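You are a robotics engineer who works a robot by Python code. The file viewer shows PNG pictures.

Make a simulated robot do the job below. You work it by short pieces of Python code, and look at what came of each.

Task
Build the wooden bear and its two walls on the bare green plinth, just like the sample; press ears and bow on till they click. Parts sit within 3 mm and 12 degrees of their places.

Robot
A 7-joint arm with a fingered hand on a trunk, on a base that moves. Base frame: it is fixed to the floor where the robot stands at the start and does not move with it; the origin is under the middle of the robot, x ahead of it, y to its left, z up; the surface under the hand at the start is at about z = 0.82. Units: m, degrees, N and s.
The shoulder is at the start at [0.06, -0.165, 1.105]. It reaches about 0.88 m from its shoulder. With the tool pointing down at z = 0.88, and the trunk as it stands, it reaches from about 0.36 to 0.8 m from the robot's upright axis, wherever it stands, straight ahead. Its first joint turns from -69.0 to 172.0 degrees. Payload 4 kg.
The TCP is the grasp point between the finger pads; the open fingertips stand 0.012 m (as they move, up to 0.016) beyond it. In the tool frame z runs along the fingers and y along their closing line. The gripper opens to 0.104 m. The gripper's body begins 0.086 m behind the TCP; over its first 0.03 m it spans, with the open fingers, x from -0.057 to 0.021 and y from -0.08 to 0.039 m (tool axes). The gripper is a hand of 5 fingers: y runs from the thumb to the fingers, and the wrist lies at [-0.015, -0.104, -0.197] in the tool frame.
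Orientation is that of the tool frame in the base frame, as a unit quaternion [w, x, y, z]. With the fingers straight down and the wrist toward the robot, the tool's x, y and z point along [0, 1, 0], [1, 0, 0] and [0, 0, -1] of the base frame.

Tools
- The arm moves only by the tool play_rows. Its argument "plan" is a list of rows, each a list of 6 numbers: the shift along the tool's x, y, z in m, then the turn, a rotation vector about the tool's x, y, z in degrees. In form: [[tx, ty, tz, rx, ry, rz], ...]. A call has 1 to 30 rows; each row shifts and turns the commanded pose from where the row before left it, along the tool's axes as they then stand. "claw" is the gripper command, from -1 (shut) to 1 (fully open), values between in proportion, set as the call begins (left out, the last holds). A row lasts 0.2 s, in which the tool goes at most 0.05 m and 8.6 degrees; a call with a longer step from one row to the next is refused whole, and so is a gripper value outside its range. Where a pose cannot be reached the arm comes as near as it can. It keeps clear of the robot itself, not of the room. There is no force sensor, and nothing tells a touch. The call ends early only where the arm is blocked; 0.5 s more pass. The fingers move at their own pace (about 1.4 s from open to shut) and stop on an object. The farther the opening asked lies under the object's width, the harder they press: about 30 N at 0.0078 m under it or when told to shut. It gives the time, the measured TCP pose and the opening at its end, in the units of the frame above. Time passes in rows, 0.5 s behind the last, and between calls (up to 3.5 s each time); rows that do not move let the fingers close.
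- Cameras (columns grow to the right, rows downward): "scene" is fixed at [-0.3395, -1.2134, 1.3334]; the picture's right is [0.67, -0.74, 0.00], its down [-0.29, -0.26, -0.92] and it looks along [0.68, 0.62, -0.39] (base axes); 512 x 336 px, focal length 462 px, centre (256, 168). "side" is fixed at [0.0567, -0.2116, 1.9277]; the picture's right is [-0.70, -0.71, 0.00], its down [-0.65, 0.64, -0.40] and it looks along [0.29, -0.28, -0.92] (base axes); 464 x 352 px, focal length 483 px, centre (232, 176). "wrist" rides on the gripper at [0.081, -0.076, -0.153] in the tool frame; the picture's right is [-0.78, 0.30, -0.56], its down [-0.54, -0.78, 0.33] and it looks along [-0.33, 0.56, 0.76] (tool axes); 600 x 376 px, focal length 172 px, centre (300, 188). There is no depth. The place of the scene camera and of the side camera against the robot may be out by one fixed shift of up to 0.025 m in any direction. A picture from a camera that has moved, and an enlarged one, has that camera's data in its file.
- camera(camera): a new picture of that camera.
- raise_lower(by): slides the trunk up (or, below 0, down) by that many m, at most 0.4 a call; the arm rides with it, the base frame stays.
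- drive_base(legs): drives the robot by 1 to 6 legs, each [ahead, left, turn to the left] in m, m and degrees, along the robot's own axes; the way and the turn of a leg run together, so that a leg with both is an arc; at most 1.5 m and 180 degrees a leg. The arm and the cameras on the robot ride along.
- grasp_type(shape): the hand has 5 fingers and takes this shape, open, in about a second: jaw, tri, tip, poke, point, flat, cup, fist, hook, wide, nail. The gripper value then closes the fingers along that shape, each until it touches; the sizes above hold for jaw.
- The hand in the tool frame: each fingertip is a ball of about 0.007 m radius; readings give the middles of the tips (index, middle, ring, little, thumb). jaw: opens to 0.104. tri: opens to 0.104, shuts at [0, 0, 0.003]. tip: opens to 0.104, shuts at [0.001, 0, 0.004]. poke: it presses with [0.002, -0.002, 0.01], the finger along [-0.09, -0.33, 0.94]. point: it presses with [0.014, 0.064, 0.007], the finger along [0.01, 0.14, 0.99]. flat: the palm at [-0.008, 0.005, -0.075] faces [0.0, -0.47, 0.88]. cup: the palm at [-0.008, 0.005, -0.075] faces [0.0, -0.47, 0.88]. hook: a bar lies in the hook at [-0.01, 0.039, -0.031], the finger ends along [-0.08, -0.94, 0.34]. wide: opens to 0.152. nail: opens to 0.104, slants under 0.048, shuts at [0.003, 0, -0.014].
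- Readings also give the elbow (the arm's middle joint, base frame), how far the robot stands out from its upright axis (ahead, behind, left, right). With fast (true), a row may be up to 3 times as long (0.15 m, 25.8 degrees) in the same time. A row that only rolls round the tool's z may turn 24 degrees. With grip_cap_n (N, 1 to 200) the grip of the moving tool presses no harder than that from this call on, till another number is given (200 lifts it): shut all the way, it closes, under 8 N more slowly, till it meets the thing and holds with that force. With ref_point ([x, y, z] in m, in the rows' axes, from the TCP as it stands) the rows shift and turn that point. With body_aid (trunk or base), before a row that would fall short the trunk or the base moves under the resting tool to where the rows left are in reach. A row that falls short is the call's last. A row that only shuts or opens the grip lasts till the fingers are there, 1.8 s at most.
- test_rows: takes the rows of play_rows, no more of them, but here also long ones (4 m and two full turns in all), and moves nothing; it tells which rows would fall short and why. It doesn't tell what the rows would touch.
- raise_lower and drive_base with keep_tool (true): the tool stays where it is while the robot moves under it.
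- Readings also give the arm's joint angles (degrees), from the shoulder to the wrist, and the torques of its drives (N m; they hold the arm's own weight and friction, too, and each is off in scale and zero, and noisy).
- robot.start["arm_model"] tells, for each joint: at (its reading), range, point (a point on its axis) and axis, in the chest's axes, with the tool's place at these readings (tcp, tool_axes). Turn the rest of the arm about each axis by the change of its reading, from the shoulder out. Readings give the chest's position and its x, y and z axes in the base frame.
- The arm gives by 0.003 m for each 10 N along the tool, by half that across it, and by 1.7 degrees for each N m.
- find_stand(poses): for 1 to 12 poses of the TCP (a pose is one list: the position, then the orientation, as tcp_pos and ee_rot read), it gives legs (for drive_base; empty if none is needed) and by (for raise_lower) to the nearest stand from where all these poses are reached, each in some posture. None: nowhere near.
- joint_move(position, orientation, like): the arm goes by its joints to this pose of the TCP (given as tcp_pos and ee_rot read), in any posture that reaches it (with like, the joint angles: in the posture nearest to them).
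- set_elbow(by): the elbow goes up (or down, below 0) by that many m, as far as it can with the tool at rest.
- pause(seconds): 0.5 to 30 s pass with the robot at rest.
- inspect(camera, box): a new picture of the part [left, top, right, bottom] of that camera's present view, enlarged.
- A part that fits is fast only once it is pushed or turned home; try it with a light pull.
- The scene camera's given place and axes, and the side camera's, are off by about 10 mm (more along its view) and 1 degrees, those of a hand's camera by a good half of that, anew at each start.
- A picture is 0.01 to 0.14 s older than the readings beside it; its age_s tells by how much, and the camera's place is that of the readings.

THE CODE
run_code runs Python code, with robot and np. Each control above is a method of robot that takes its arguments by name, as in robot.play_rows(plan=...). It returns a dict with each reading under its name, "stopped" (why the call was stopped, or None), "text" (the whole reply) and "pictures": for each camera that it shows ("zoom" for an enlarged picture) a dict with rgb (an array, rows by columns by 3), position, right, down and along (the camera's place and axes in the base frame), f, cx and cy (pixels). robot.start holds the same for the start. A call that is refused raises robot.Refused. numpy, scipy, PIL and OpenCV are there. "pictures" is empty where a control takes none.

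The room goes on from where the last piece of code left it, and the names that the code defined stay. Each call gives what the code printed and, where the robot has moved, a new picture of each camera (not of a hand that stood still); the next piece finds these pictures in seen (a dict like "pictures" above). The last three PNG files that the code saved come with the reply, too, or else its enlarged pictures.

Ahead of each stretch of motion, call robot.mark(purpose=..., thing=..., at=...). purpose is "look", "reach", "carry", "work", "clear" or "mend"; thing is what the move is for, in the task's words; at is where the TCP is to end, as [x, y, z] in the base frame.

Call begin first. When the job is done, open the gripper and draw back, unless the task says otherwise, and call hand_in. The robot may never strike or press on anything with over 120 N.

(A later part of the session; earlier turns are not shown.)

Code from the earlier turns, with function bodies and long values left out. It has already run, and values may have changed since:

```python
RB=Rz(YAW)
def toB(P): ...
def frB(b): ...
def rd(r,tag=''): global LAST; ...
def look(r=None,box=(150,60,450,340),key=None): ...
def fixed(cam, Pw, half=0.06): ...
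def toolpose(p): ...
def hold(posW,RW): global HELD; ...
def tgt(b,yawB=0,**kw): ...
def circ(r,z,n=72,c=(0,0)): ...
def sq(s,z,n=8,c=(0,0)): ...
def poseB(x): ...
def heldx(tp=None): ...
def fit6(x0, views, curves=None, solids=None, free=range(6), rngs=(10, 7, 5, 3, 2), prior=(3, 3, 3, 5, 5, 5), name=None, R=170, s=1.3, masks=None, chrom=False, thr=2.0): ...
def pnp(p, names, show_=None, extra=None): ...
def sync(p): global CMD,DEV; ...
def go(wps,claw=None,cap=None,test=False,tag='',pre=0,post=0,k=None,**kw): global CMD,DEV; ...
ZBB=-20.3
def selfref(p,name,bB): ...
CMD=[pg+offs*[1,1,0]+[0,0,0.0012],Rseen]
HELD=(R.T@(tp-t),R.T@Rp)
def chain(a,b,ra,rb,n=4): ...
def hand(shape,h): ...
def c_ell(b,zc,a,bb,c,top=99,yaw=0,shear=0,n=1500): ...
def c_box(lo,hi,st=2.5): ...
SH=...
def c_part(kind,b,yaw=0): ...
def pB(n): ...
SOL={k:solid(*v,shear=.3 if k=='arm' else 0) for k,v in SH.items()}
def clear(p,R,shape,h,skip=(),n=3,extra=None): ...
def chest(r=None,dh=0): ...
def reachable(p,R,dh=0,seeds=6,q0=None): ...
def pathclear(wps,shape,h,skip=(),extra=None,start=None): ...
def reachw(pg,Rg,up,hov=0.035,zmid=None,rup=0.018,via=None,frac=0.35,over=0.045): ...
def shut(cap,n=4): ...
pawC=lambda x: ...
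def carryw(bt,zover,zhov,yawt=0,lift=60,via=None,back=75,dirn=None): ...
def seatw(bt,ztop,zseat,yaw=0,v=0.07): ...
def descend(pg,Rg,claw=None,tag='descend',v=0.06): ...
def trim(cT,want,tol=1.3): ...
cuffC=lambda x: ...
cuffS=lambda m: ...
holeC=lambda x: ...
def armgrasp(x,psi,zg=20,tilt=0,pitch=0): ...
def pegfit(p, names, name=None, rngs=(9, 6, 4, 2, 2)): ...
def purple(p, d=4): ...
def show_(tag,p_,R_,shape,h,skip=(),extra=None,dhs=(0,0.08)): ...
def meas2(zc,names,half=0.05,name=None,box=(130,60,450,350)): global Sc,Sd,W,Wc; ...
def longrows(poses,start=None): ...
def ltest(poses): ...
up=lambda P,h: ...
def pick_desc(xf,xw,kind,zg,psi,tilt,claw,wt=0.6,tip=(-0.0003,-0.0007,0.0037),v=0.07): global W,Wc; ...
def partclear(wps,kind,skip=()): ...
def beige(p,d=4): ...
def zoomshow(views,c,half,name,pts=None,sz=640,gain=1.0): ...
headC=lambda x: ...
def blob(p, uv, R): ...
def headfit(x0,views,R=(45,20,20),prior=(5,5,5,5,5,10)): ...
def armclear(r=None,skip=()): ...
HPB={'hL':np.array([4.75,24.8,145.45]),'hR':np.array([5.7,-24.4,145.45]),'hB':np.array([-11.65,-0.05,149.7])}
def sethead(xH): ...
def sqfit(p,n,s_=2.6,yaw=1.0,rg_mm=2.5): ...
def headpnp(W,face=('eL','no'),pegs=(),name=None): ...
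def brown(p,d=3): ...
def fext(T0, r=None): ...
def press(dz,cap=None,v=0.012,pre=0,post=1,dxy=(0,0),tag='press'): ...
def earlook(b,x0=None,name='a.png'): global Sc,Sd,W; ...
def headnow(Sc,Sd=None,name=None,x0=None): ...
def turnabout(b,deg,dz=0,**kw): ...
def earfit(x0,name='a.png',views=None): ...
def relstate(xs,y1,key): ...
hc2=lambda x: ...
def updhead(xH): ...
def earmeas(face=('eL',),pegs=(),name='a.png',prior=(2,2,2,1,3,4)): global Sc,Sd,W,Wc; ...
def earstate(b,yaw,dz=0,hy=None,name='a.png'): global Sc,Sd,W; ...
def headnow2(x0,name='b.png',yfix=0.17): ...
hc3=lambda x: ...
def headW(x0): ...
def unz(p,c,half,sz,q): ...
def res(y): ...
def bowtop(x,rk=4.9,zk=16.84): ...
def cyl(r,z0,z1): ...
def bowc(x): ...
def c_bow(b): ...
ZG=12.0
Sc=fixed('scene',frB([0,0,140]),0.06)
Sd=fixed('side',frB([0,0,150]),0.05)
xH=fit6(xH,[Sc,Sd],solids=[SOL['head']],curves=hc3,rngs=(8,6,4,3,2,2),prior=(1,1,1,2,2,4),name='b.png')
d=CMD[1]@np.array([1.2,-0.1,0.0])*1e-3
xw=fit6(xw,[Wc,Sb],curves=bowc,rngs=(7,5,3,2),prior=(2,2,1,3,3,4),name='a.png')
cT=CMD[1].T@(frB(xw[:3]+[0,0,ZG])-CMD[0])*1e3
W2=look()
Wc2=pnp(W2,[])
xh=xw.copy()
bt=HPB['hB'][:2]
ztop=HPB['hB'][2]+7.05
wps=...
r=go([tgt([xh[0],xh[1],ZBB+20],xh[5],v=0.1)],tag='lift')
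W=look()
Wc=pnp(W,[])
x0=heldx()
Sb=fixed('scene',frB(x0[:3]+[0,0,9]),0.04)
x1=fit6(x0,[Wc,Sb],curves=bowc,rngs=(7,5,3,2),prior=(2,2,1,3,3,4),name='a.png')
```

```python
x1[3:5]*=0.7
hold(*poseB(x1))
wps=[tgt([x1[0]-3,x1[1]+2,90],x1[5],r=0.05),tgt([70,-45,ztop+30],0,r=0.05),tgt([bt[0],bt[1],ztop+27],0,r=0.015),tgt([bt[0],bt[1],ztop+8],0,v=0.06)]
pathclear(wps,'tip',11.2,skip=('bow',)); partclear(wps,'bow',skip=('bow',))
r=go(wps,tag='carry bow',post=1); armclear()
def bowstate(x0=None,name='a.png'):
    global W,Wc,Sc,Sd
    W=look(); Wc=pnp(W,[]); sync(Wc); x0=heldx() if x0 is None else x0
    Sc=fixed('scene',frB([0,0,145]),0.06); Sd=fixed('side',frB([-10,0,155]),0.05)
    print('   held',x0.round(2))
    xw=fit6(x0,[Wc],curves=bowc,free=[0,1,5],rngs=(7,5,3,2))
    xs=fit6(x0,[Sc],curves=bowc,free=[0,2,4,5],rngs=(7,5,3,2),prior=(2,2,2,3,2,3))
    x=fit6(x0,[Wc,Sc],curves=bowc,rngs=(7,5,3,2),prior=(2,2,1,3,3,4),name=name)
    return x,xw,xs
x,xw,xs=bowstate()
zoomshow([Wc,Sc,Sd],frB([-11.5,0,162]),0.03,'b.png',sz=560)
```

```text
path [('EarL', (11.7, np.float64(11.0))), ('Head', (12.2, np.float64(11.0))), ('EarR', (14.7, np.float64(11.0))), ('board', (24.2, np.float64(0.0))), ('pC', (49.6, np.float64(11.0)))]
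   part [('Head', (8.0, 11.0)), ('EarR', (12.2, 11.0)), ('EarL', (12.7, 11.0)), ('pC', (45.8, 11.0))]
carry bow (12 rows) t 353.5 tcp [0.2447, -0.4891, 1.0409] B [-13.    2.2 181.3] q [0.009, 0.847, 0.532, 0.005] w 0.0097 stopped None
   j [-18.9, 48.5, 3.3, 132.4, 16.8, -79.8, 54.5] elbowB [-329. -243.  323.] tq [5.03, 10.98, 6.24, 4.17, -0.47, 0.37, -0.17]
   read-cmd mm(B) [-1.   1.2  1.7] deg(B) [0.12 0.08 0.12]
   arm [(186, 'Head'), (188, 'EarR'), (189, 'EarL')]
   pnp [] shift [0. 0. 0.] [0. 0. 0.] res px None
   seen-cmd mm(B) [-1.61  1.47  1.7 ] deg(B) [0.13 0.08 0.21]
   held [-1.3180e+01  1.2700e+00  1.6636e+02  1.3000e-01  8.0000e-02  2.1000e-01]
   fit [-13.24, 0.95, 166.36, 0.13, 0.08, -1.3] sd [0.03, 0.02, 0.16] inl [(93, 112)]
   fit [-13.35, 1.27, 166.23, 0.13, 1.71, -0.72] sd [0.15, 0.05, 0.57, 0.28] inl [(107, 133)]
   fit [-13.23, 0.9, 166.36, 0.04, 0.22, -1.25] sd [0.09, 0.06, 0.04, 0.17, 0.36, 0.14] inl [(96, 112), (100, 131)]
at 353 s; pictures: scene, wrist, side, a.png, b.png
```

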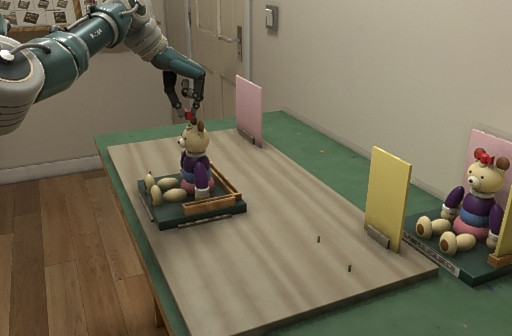

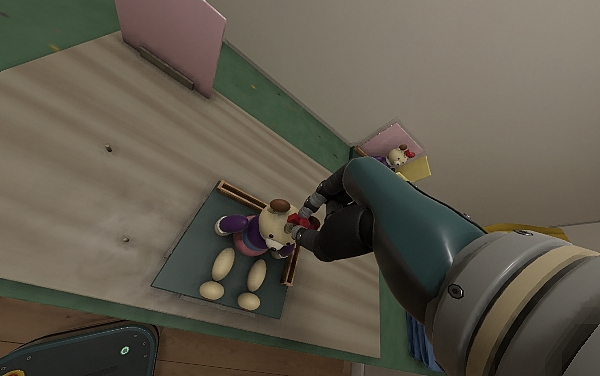

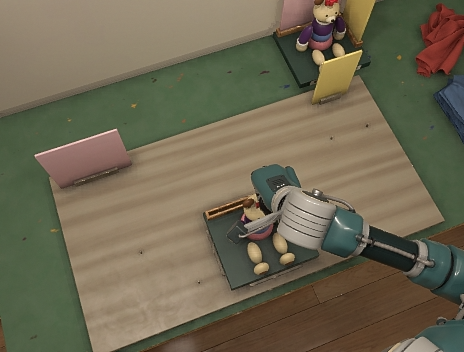

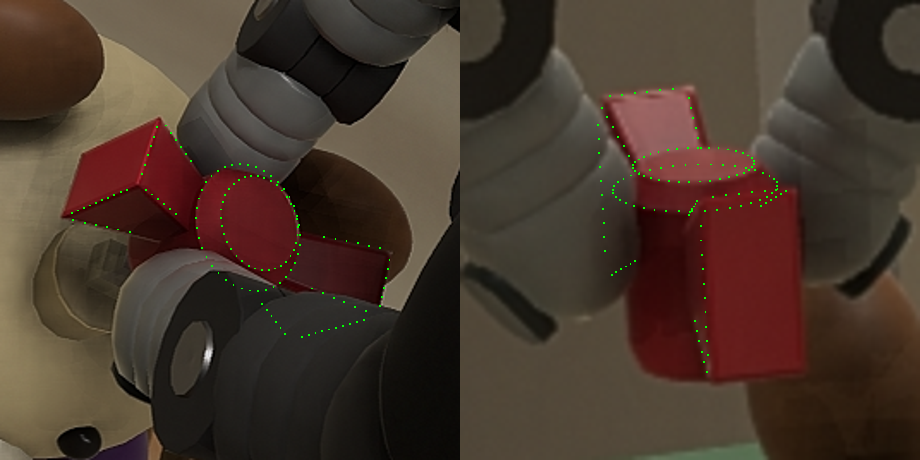

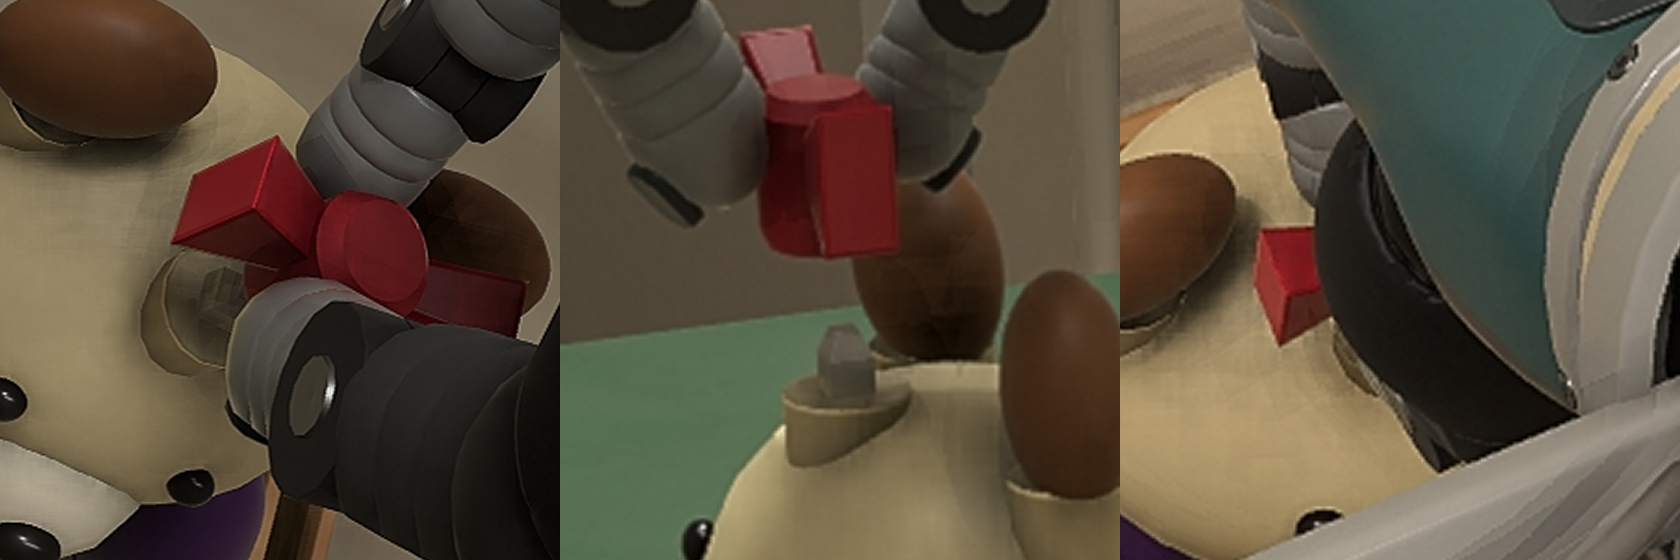

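```python
def bossW(name='c.png'):
    y=fit6(xH,[Wc],curves=lambda x:circ(6.9,54.07,60,(-12,0)),free=[0,1],prior=(2,2,2,2,2,4),name=name,rngs=(8,6,4,3,2,2),thr=1.0)
    t,Rp=poseB(y); b=toB(t+Rp@np.array([-12,0,54.07])*1e-3); print('   boss (wrist)',b.round(2)); return b
def bossS(name='d.png'):
    y=fit6(xH,[Sc],solids=[SOL['head']],curves=hc3,free=[0,2],prior=(2,2,2,2,2,4),name=name,rngs=(6,4,3,2,2))
    t,Rp=poseB(y); b=toB(t+Rp@np.array([-12,0,54.07])*1e-3); print('   boss (scene)',b.round(2)); return b
bw=bossW(); bs=bossS()
y=headW(xH); t,Rp=poseB(y); print(toB(t+Rp@np.array([-12,0,54.07])*1e-3).round(2))
y=fit6(xH,[Wc],solids=[SOL['head']],curves=hc3,free=[0,1],prior=(2,2,2,2,2,4),name='c.png',rngs=(8,6,4,3,2,2)); t,Rp=poseB(y); print(toB(t+Rp@np.array([-12,0,54.07])*1e-3).round(2))
z=headfit(xH,[Wc],R=(45,),prior=(3,3,.2,.2,.2,.5))
pts=np.concatenate([circ(6.9,54.07,60,(-12,0))[0],sq(2.6,61.07,6,(-12,0))[0],sq(5,54.07,6,(-12,0))[0]])*1e-3@Rp.T+t
zoomshow([Wc],frB([-11.5,0,153]),0.015,'e.png',pts=pts,sz=700,gain=2.0)
```

```text
fit [0.4, 0.35, 95.57, 0.36, -0.08, -1.08] sd [0.05, 0.05] inl [(29, 37)]
   boss (wrist) [-11.67   0.24 149.62]
   fit [0.45, -0.12, 95.9, 0.36, -0.08, -1.08] sd [0.06, 0.06] inl [(36, 59), (53, 75)]
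   boss (scene) [-11.62  -0.23 149.95]
   pnp [] shift [0. 0. 0.] [0. 0. 0.] res px None
   fit [1.07, -0.07, 94.02, 0.79, -0.15, -1.27] sd [0.12, 0.17, 0.22, 0.25, 0.11, 0.56] inl [(28, 39), (49, 63)]
[-11.08  -0.55 148.05]
   fit [0.43, 0.26, 95.57, 0.36, -0.08, -1.08] sd [0.05, 0.04] inl [(31, 39), (38, 62)]
[-1.1640e+01  1.4000e-01  1.4962e+02]
   face [3.25, 7.13, 95.64, 0.15, -0.09, 15.81] [('wrist', 'eL'), ('wrist', 'eR')] res [ 2.2 31.9]
at 353 s; pictures: d.png, c.png, e.png
```

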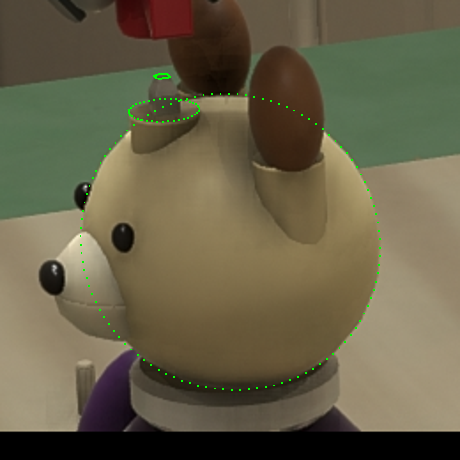

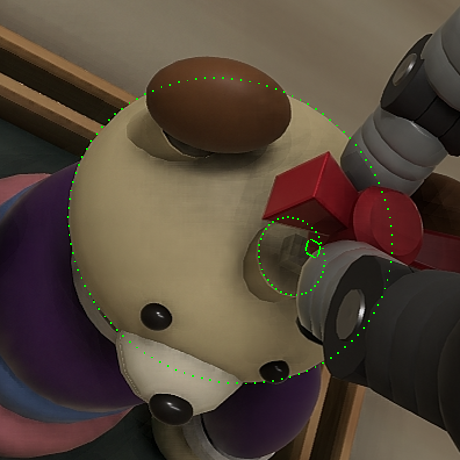

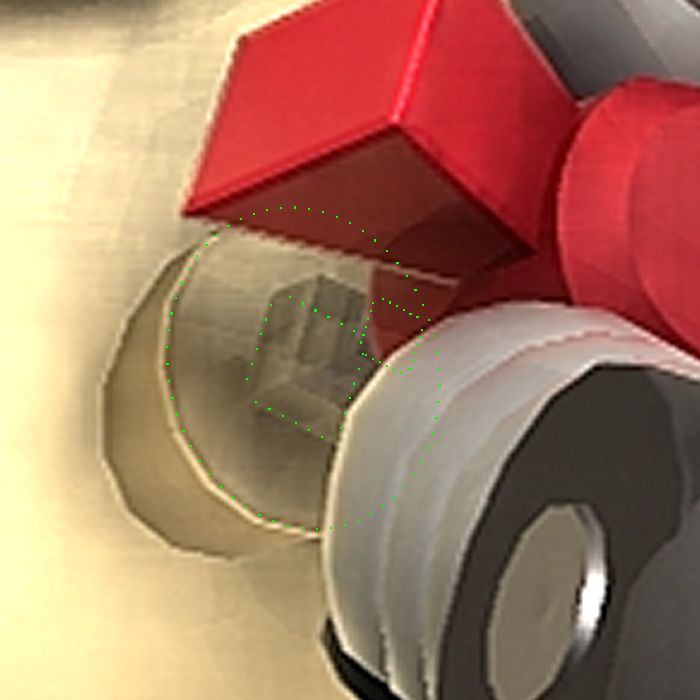

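```python
x[3:5]*=0.7; hold(*poseB(x)); bt=np.array([-11.62,0.05]); ZS=149.7; ztop=ZS+7.05
r=go([tgt([*bt,ztop+2.5],-0.8,v=0.02)],tag='centre',post=1)
x,xw,xs=bowstate(); bw=bossW(); bs=bossS()
print('bow-peg wrist',(xw[:2]-bw[:2]).round(2),'scene x',(xs[0]-bs[0]).round(2),'both',(x[:2]-(bw[:2]+bs[:2])/2).round(2))
zoomshow([Wc,Sc,Sd],frB([-11.5,0,160]),0.025,'b.png',sz=560,gain=1.3)
```

```text
centre (3 rows) t 354.8 tcp [0.2461, -0.4912, 1.0318] B [-10.9   0.8 172.2] q [0.012, 0.847, 0.532, 0.008] w 0.0097 stopped None
   j [-19.4, 47.9, 2.6, 131.2, 15.3, -78.1, 54.3] elbowB [-333. -245.  319.] tq [4.77, 10.19, 5.8, 4.07, -0.6, 0.45, -0.12]
   read-cmd mm(B) [ 1.1 -0.8 -2. ] deg(B) [ 0.1  -0.32 -0.54]
   pnp [] shift [0. 0. 0.] [0. 0. 0.] res px None
   seen-cmd mm(B) [ 0.92 -0.68 -2.13] deg(B) [ 0.02 -0.3  -0.49]
   held [-1.0640e+01 -6.3000e-01  1.5712e+02  2.0000e-02 -3.0000e-01 -1.2900e+00]
   fit [-10.66, -0.62, 157.12, 0.02, -0.3, -1.42] sd [0.03, 0.02, 0.14] inl [(91, 109)]
   fit [-11.29, -0.63, 157.37, 0.02, 0.72, -1.87] sd [0.16, 0.04, 0.58, 0.34] inl [(103, 132)]
   fit [-10.79, -0.52, 157.33, -0.05, -0.39, -1.56] sd [0.1, 0.07, 0.04, 0.21, 0.34, 0.17] inl [(86, 110), (93, 129)]
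   fit [0.51, -0.11, 95.57, 0.36, -0.08, -1.08] sd [0.07, 0.06] inl [(25, 34)]
   boss (wrist) [-11.56  -0.22 149.62]
   fit [0.38, -0.12, 95.92, 0.36, -0.08, -1.08] sd [0.06, 0.06] inl [(31, 47), (54, 78)]
   boss (scene) [-11.69  -0.23 149.97]
bow-peg wrist [ 0.9  -0.41] scene x 0.4 both [ 0.84 -0.3 ]
at 355 s; pictures: scene, wrist, side, c.png, d.png, b.png
```

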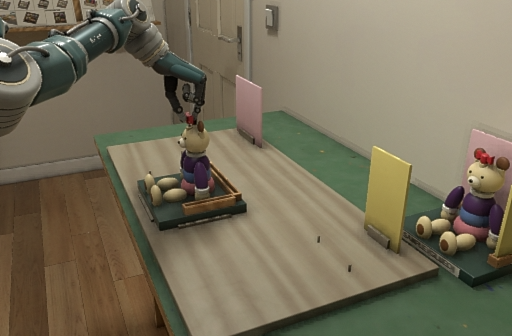

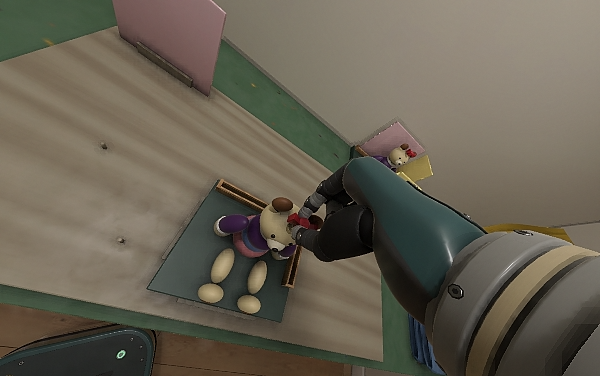

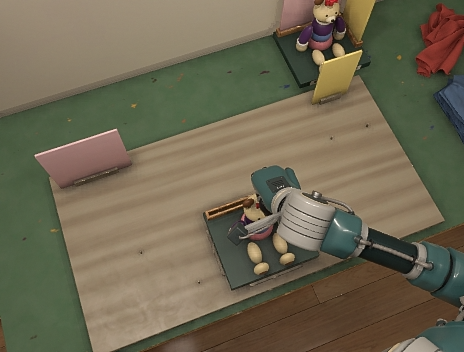

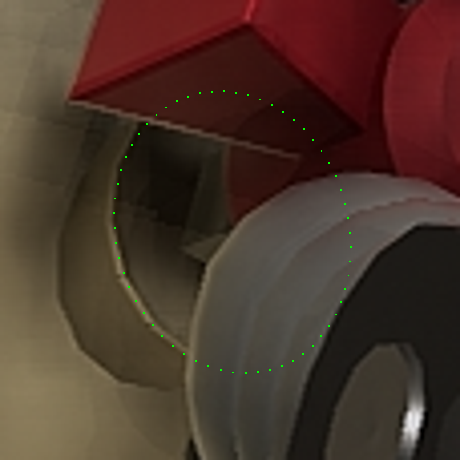

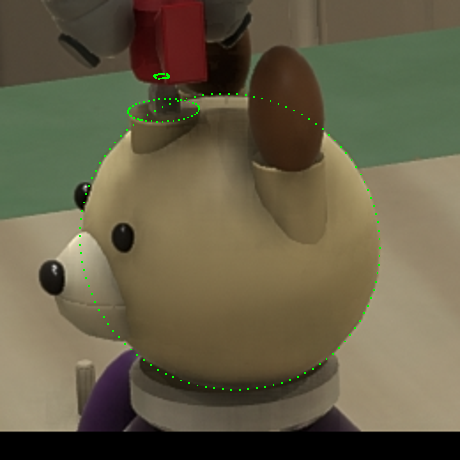

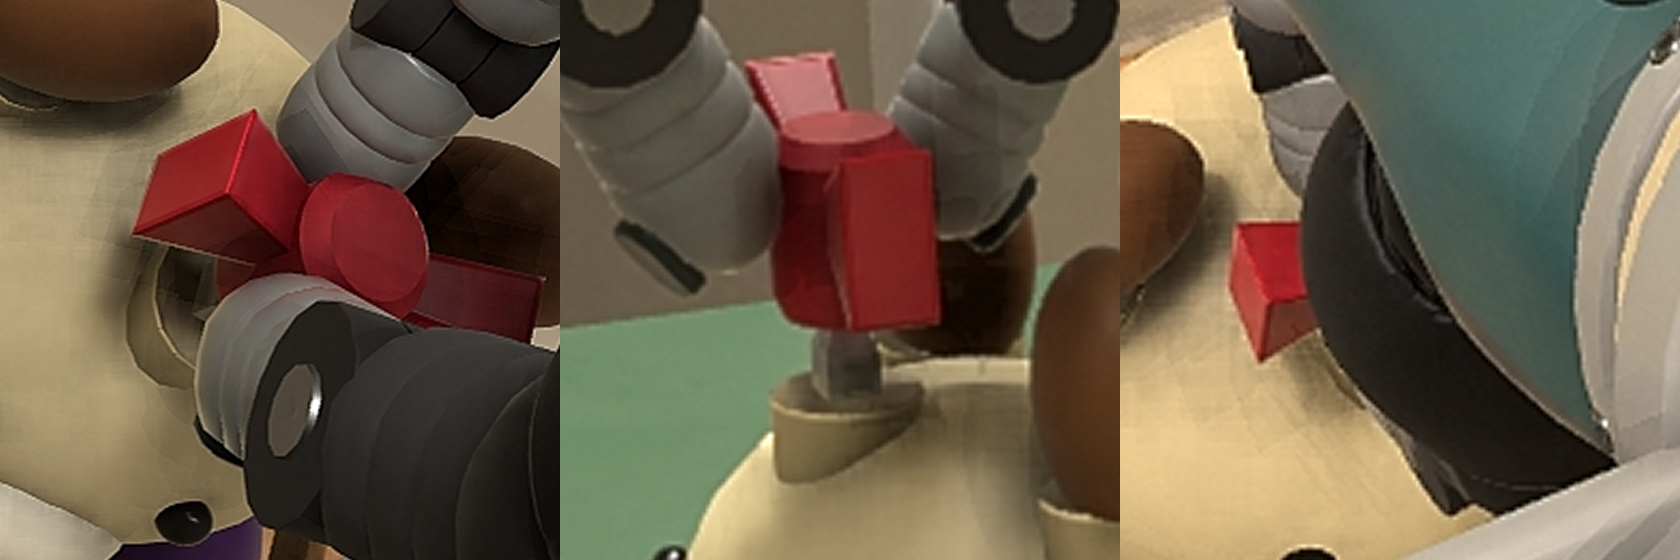

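```python
T0=np.array(LAST['joint torques'])
d1=RB@np.array([-0.45,0.25,-1.2])*1e-3; d2=RB@np.array([-0.55,0.3,-7.5])*1e-3
r=go([dict(p=CMD[0]+d1,v=0.008,r=0.0005),dict(p=CMD[0]+d2,v=0.012)],tag='thread',k=0,post=1); print(fext(T0))
CMDs=[CMD[0].copy(),CMD[1].copy()]
x,xw,xs=bowstate(); bs=bossS()
print('gap',(xs[2]-bs[2]).round(2))
zoomshow([Wc,Sc,Sd],frB([-11.5,0,155]),0.025,'b.png',sz=560,gain=1.3)
```

```text
thread (5 rows) t 356.2 tcp [0.2465, -0.4897, 1.0255] B [-11.1   2.3 165.9] q [0.012, 0.847, 0.532, 0.009] w 0.0094 stopped None
   j [-19.5, 48.1, 1.6, 130.3, 14.5, -76.9, 55.1] elbowB [-333. -243.  321.] tq [4.35, 11.13, 6.26, 4.45, -0.54, 0.48, -0.1]
   read-cmd mm(B) [0.5 1.1 1.3] deg(B) [ 0.18 -0.09 -0.04]
[ 0.7 -0.  -1.3]
   pnp [] shift [0. 0. 0.] [0. 0. 0.] res px None
   seen-cmd mm(B) [0.23 0.3  1.6 ] deg(B) [ 0.06 -0.05  0.02]
   held [-1.0950e+01 -1.0000e-02  1.5122e+02  8.0000e-02 -3.5000e-01 -1.2800e+00]
   fit [-11.04, -0.18, 151.22, 0.08, -0.35, -0.99] sd [0.03, 0.03, 0.15] inl [(95, 113)]
   fit [-11.04, -0.01, 150.87, 0.08, 0.83, -1.58] sd [0.19, 0.04, 0.63, 0.39] inl [(100, 123)]
   fit [-11.17, -0.3, 150.99, 0.16, 0.55, -1.0] sd [0.11, 0.08, 0.04, 0.24, 0.4, 0.2] inl [(96, 116), (99, 121)]
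   fit [0.54, -0.12, 96.0, 0.36, -0.08, -1.08] sd [0.07, 0.06] inl [(26, 40), (54, 77)]
   boss (scene) [-11.53  -0.23 150.06]
gap 0.81
at 356 s; pictures: scene, wrist, side, a.png, d.png, b.png
```

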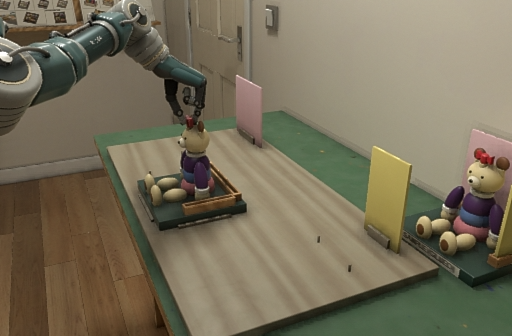

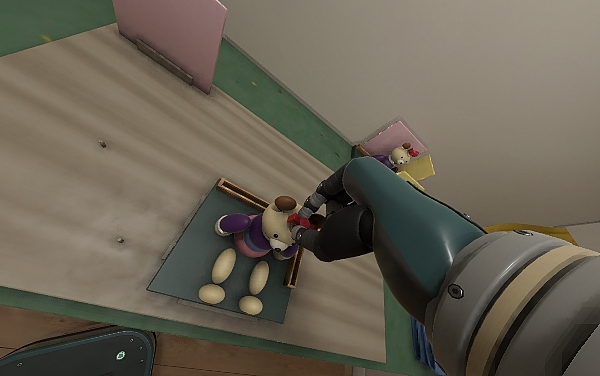

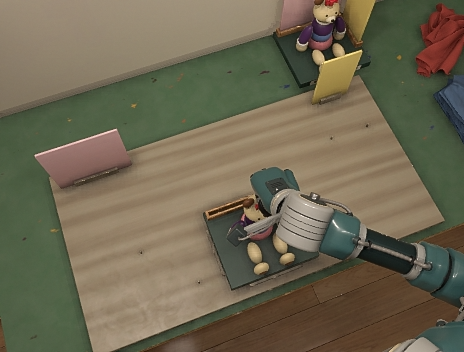

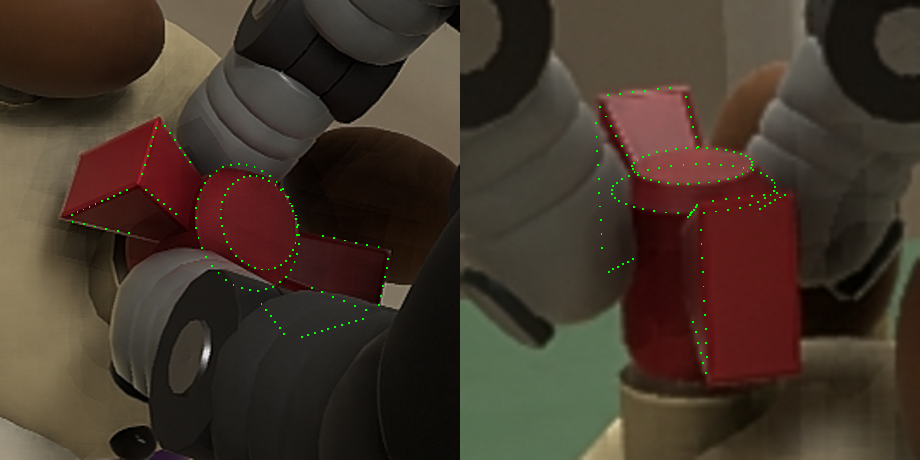

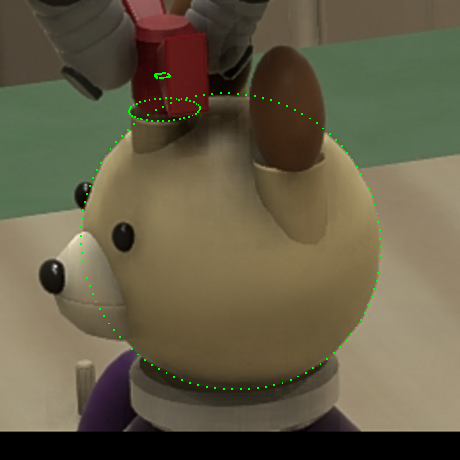

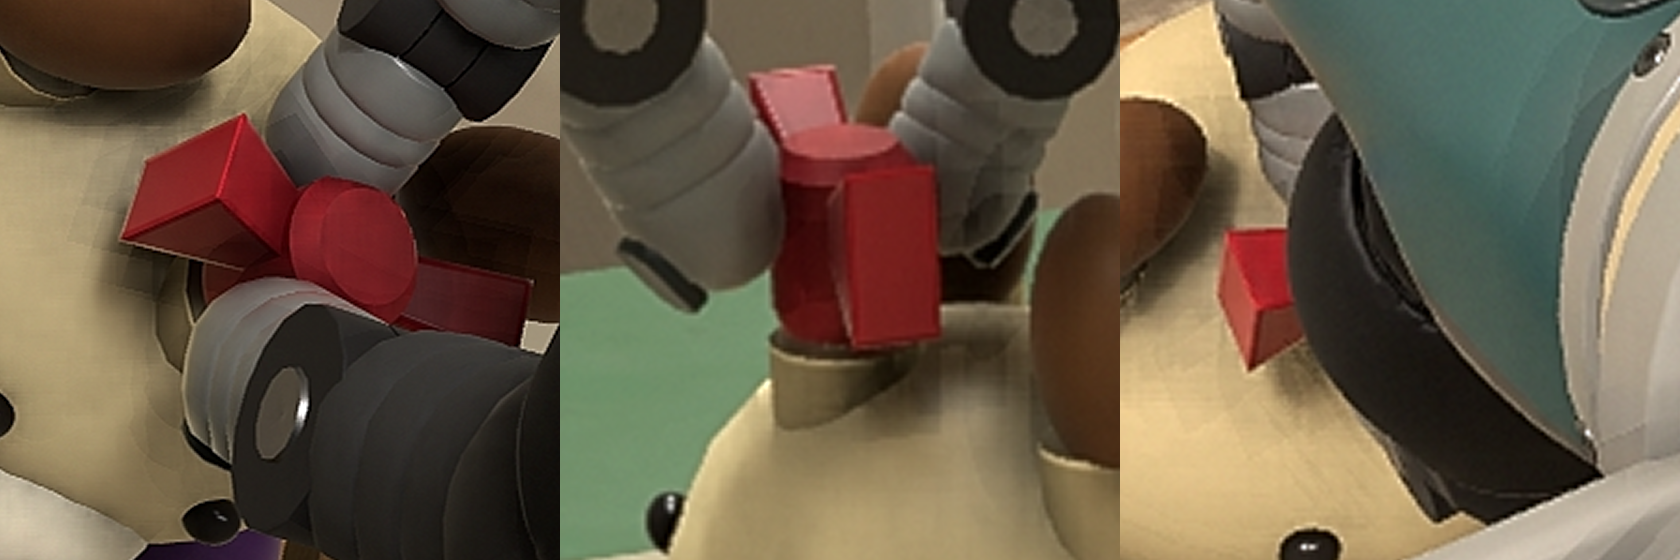

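```python
robot.mark(purpose='work',thing='bow',at=(CMD[0]+[0,0,-0.001]).tolist())
x[3:5]*=0.7; hold(*poseB(x))
def bowlook(name='b.png'):
    global W,Wc,Sc,Sd
    W=look(); Wc=pnp(W,[]); Sc=fixed('scene',frB([0,0,145]),0.06); Sd=fixed('side',frB([-10,0,155]),0.05)
    y=fit6(xH,[Sc],solids=[SOL['head']],curves=hc3,free=[0,2,4],prior=(2,2,2,2,1.5,4),rngs=(10,8,6,4,3,2,2),name='d.png')
    t,Rp=poseB(y); b=toB(t+Rp@np.array([-12,0,54.07])*1e-3)
    x0=heldx(toolpose(Wc)); x0[2]=(x0[2]+b[2])/2
    xs=fit6(x0,[Sc],curves=bowc,free=[0,2,4,5],rngs=(9,7,5,3,2),prior=(2,2,3,3,2,3),name='a.png')
    print('   boss',b.round(2),'bow',xs.round(2),'gap',(xs[2]-b[2]).round(2),'tool says',heldx(toolpose(Wc)).round(2))
    zoomshow([Wc,Sc,Sd],frB([-11.5,0,152]),0.025,name,sz=560,gain=1.3); return xs,y
r=press(1.8,cap=13,dxy=(-0.3,0)); print(fext(T0))
xs,y=bowlook()
```

```text
press (2 rows) t 356.8 tcp [0.2444, -0.4901, 1.0237] B [-12.9   1.2 164.1] q [0.013, 0.847, 0.532, 0.008] w 0.0099 stopped None
   j [-19.6, 48.0, 1.5, 130.2, 14.4, -76.7, 55.1] elbowB [-335. -245.  322.] tq [4.07, 9.95, 6.05, 3.84, -0.71, 0.43, -0.08]
   read-cmd mm(B) [-1.2 -0.4 -0.3] deg(B) [-0.04 -0.06 -0.06]
[-0.6  0.2  0.5]
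   pnp [] shift [0. 0. 0.] [0. 0. 0.] res px None
   fit [0.38, -0.12, 95.88, 0.36, 0.38, -1.08] sd [0.12, 0.08, 0.17] inl [(28, 35), (62, 75)]
   fit [-11.48, -0.95, 150.32, -0.07, 0.83, -2.71] sd [0.15, 0.04, 0.54, 0.34] inl [(102, 128)]
   boss [-11.26  -0.23 150.03] bow [-1.1480e+01 -9.5000e-01  1.5032e+02 -7.0000e-02  8.3000e-01 -2.7100e+00] gap 0.3 tool says [-1.2280e+01 -9.5000e-01  1.4915e+02 -7.0000e-02  4.5000e-01 -1.0100e+00]
at 357 s; pictures: scene, wrist, side, d.png, a.png, b.png
```

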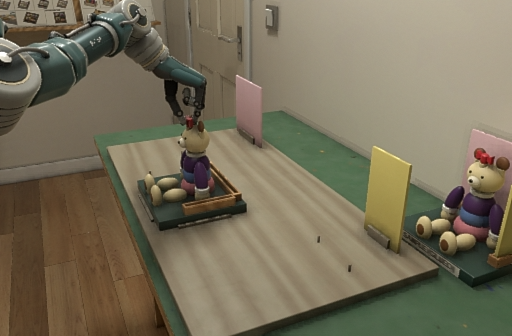

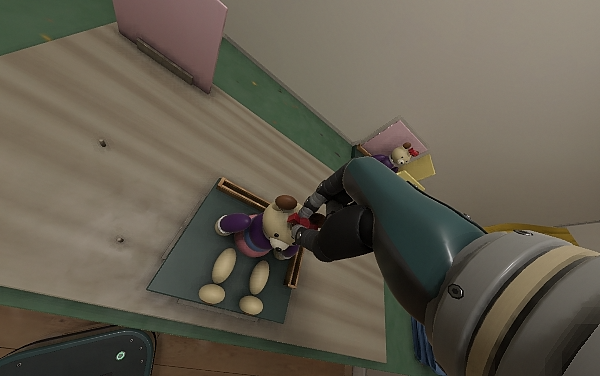

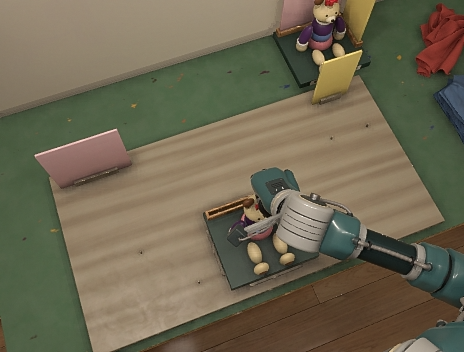

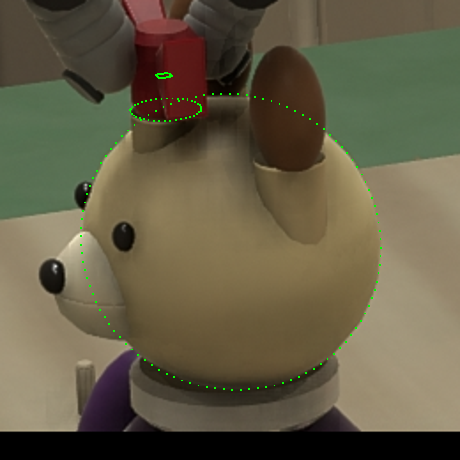

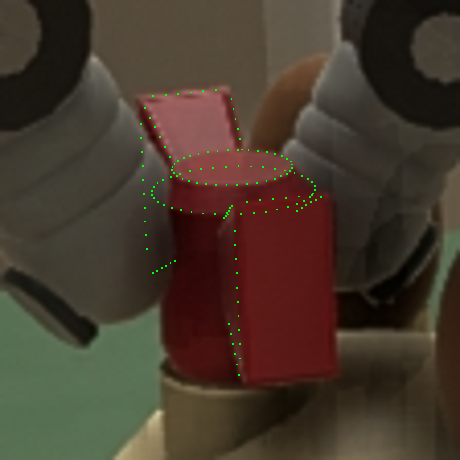

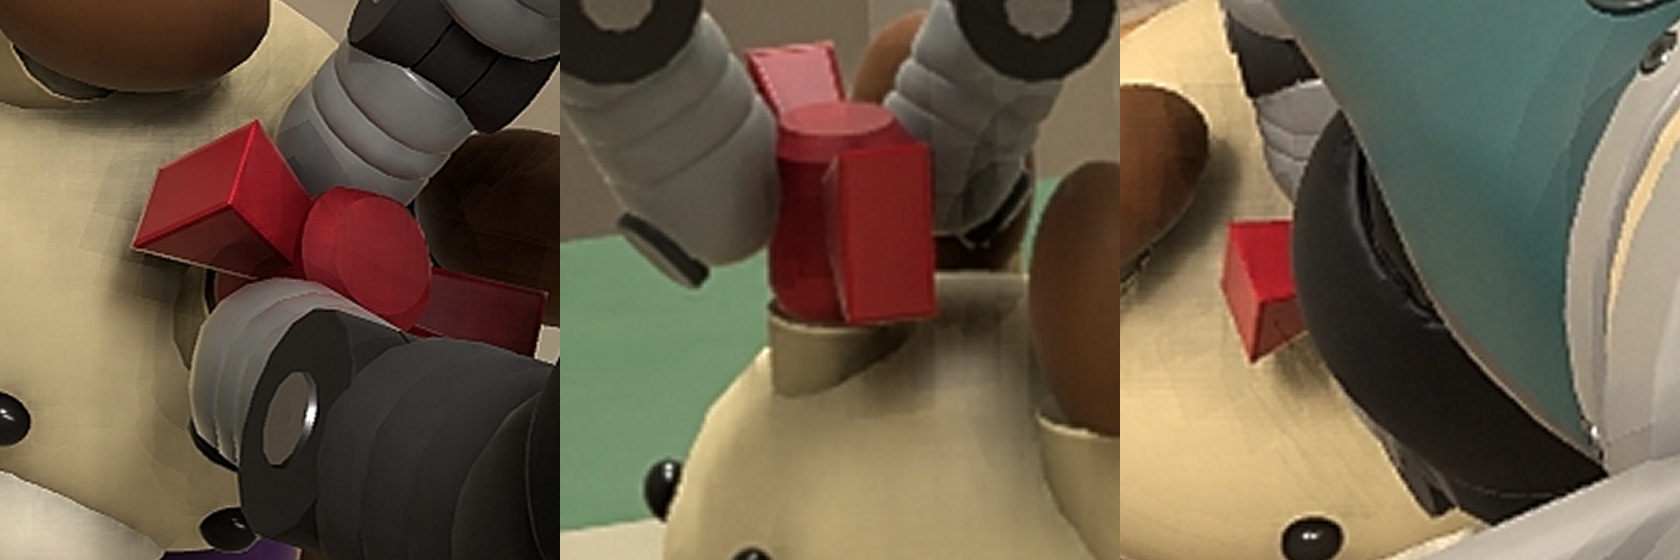

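```python
r=press(5.0,cap=25,dxy=(0.4,0.2),pre=1,post=1); print(fext(T0))
xs,y=bowlook()
print((np.array(r['fingertips'])*1e3).round(1)[[0,4]].tolist())
```

```text
press (5 rows) t 358.0 tcp [0.2455, -0.4894, 1.0211] B [-12.2   2.2 161.5] q [0.014, 0.847, 0.532, 0.008] w 0.0076 stopped None
   j [-19.9, 47.8, 1.5, 130.0, 14.0, -76.1, 55.1] elbowB [-336. -242.  322.] tq [1.93, 10.13, 4.33, 1.61, -0.38, -0.36, -0.25]
   read-cmd mm(B) [-0.8  0.5  2.1] deg(B) [-0.11 -0.16 -0.06]
[-0.1  2.   6.5]
   pnp [] shift [0. 0. 0.] [0. 0. 0.] res px None
   fit [0.53, -0.12, 95.58, 0.36, 0.12, -1.08] sd [0.12, 0.1, 0.21] inl [(23, 34), (60, 75)]
   fit [-10.01, 0.34, 149.42, -0.04, -2.1, -6.72] sd [0.12, 0.05, 0.46, 0.28] inl [(92, 120)]
   boss [-11.35  -0.23 149.67] bow [-1.0010e+01  3.4000e-01  1.4942e+02 -4.0000e-02 -2.1000e+00 -6.7200e+00] gap -0.26 tool says [-1.2260e+01  3.4000e-01  1.4733e+02 -4.0000e-02  2.3000e-01 -9.8000e-01]
[[1.2, 9.7, 3.5], [1.5, -9.5, 1.0]]
at 358 s; pictures: scene, wrist, side, d.png, a.png, b.png
```

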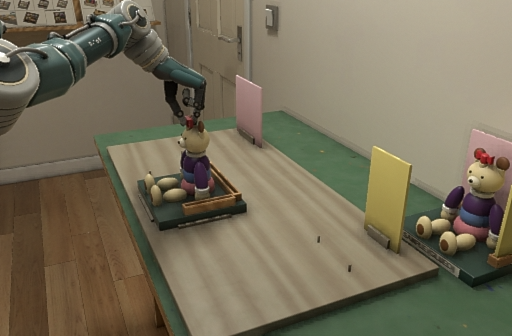

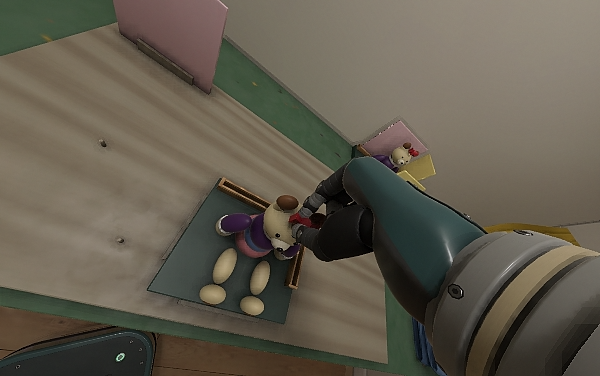

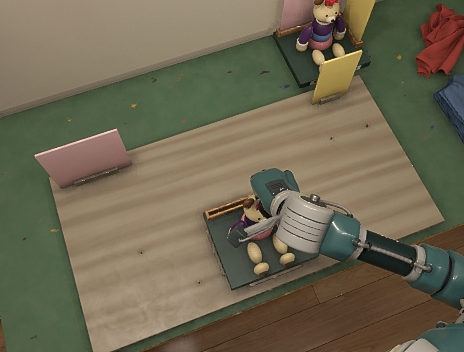

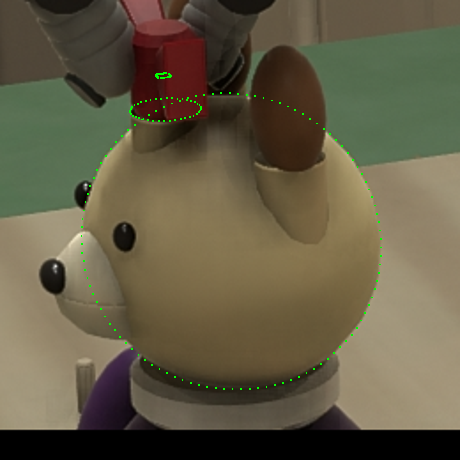

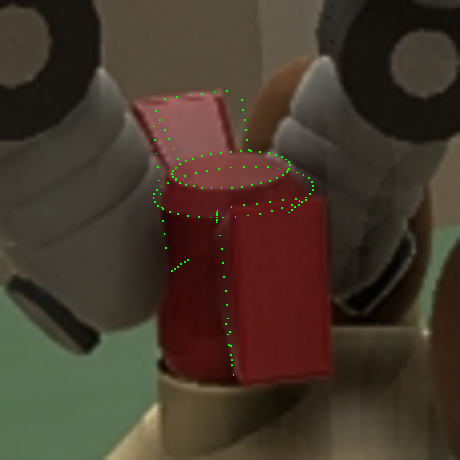

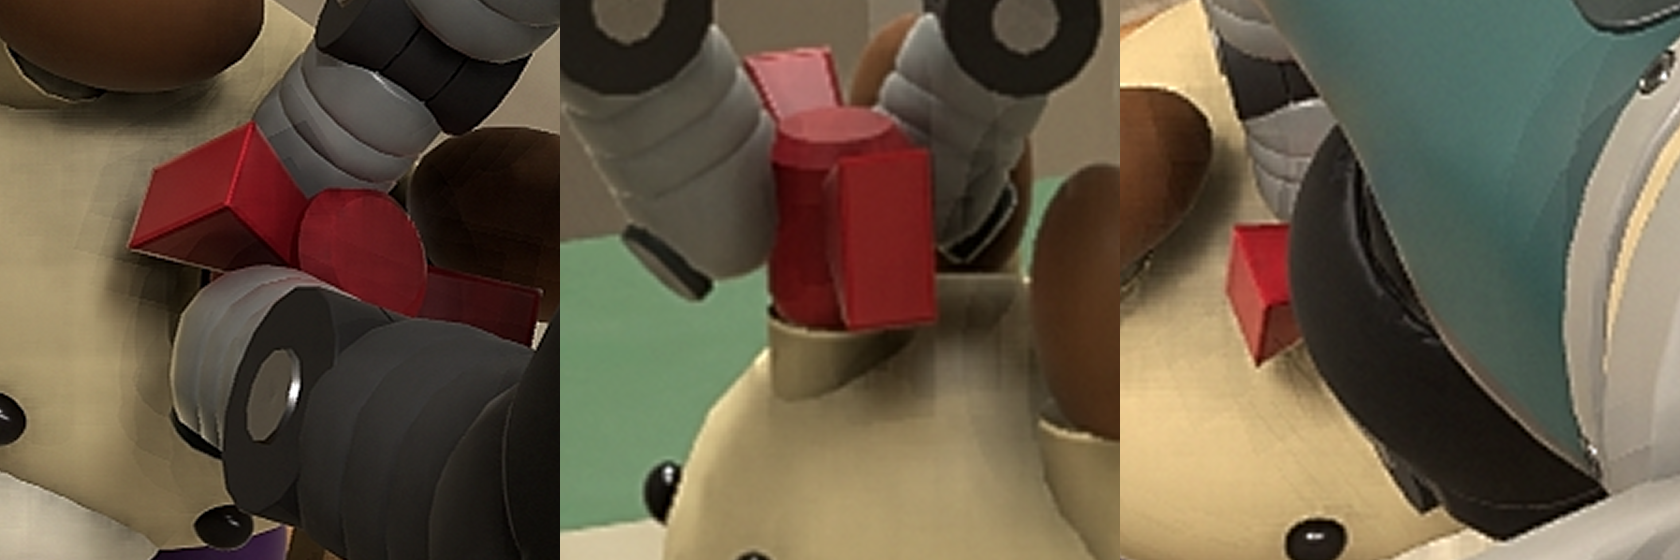

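```python
r=press(2.5,dxy=(0.3,-1.0),post=1); print(fext(T0))
xs,y=bowlook()
print((np.array(r['fingertips'])*1e3).round(1)[[0,4]].tolist())
```

```text
press (3 rows) t 358.7 tcp [0.2457, -0.4896, 1.0197] B [-11.9   2.1 160.1] q [0.012, 0.846, 0.532, 0.01] w 0.0066 stopped None
   j [-19.8, 47.7, 1.4, 129.6, 14.0, -75.6, 55.1] elbowB [-336. -242.  321.] tq [2.18, 11.26, 5.45, 0.77, -0.67, -0.63, -0.39]
   read-cmd mm(B) [-0.9  1.4  3.2] deg(B) [ 0.21 -0.1   0.  ]
[-0.8  4.3  6.3]
   pnp [] shift [0. 0. 0.] [0. 0. 0.] res px None
   fit [0.8, -0.12, 95.87, 0.36, -0.1, -1.08] sd [0.13, 0.06, 0.22] inl [(11, 20), (66, 74)]
   fit [-9.97, 0.17, 149.08, 0.22, -0.91, -5.26] sd [0.12, 0.05, 0.47, 0.28] inl [(93, 127)]
   boss [-11.29  -0.23 149.92] bow [ -9.97   0.17 149.08   0.22  -0.91  -5.26] gap -0.83 tool says [-11.38   0.17 145.18   0.22   0.24  -0.89]
[[2.2, 7.0, 3.0], [1.8, -8.0, 1.5]]
at 359 s; pictures: scene, wrist, side, d.png, a.png, b.png
```

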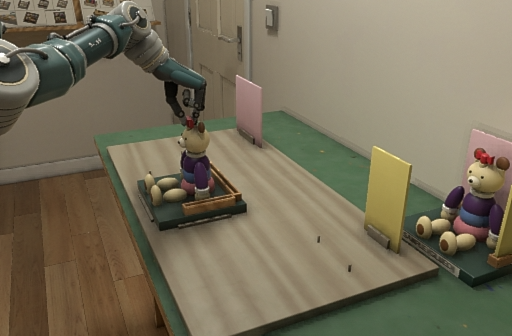

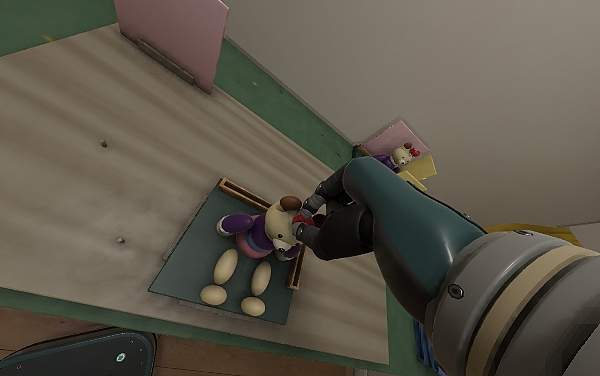

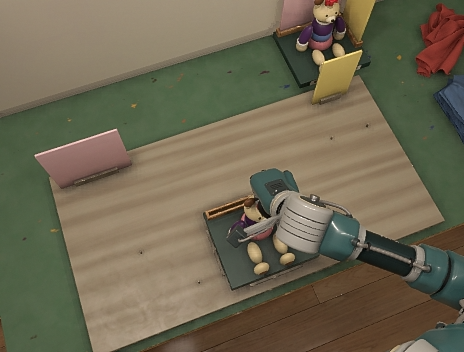

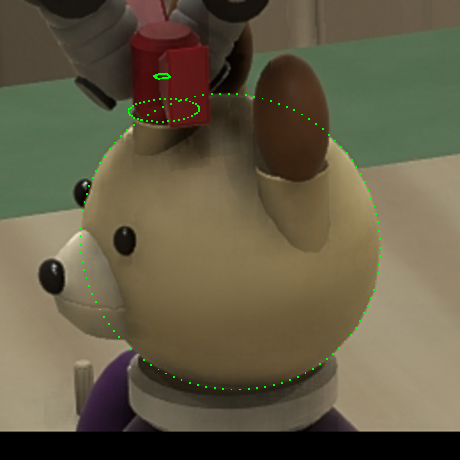

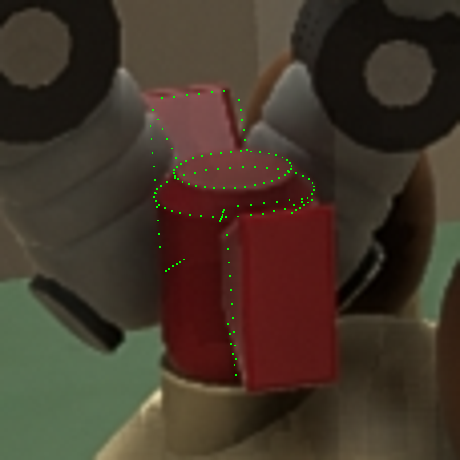

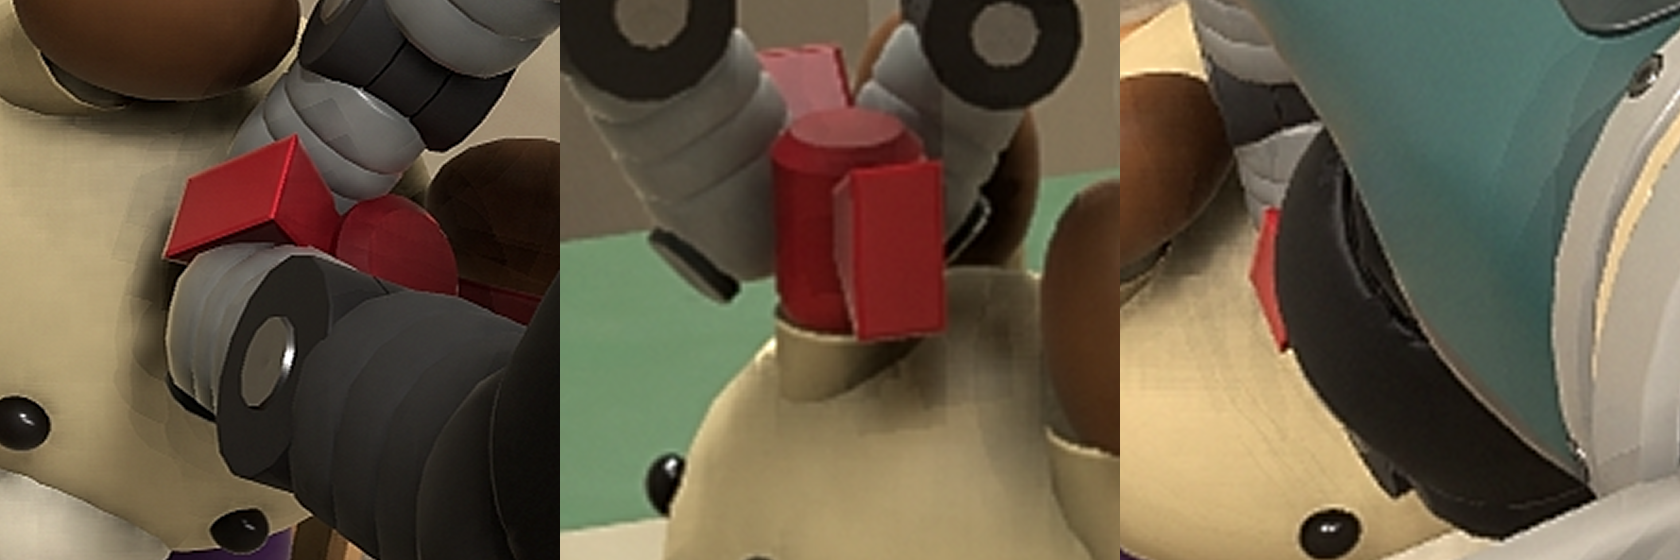

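```python
r=press(-8.3,cap=6,dxy=(0,2.8),v=0.015,post=1); print(fext(T0))
def headstate(x0=None,name='d.png'):
    y=fit6(xH if x0 is None else x0,[Sc],solids=[SOL['head']],free=[0,2],prior=(2,2,4,2,1.5,4),rngs=(14,10,8,6,4,3,2,2),name=name)
    return y
W=look(); Wc=pnp(W,[]); Sc=fixed('scene',frB([0,0,135]),0.06); Sd=fixed('side',frB([-10,0,155]),0.05)
y=headstate()
zoomshow([Wc,Sc,Sd],frB([-5,0,135]),0.045,'b.png',sz=560,gain=1.3)
print((np.array(r['fingertips'])*1e3).round(1)[[0,4]].tolist())
```

```text
press (5 rows) t 359.8 tcp [0.2474, -0.4884, 1.0225] B [-10.8   3.9 162.9] q [0.011, 0.847, 0.532, 0.007] w 0.0079 stopped None
   j [-19.1, 47.7, 1.0, 130.0, 14.1, -76.9, 55.0] elbowB [-334. -243.  318.] tq [5.62, 11.85, 6.42, 4.31, -1.0, 0.24, -0.15]
   read-cmd mm(B) [ 0.2  0.3 -2.3] deg(B) [-0.01  0.19 -0.06]
[ 0.5  1.9 -2.6]
   pnp [] shift [0. 0. 0.] [0. 0. 0.] res px None
   fit [0.84, -0.12, 96.07, 0.36, -0.08, -1.08] sd [0.06, 0.06] inl [(63, 74)]
[[1.1, 7.8, 3.0], [1.2, -8.6, 2.1]]
at 360 s; pictures: scene, wrist, side, d.png, b.png
```

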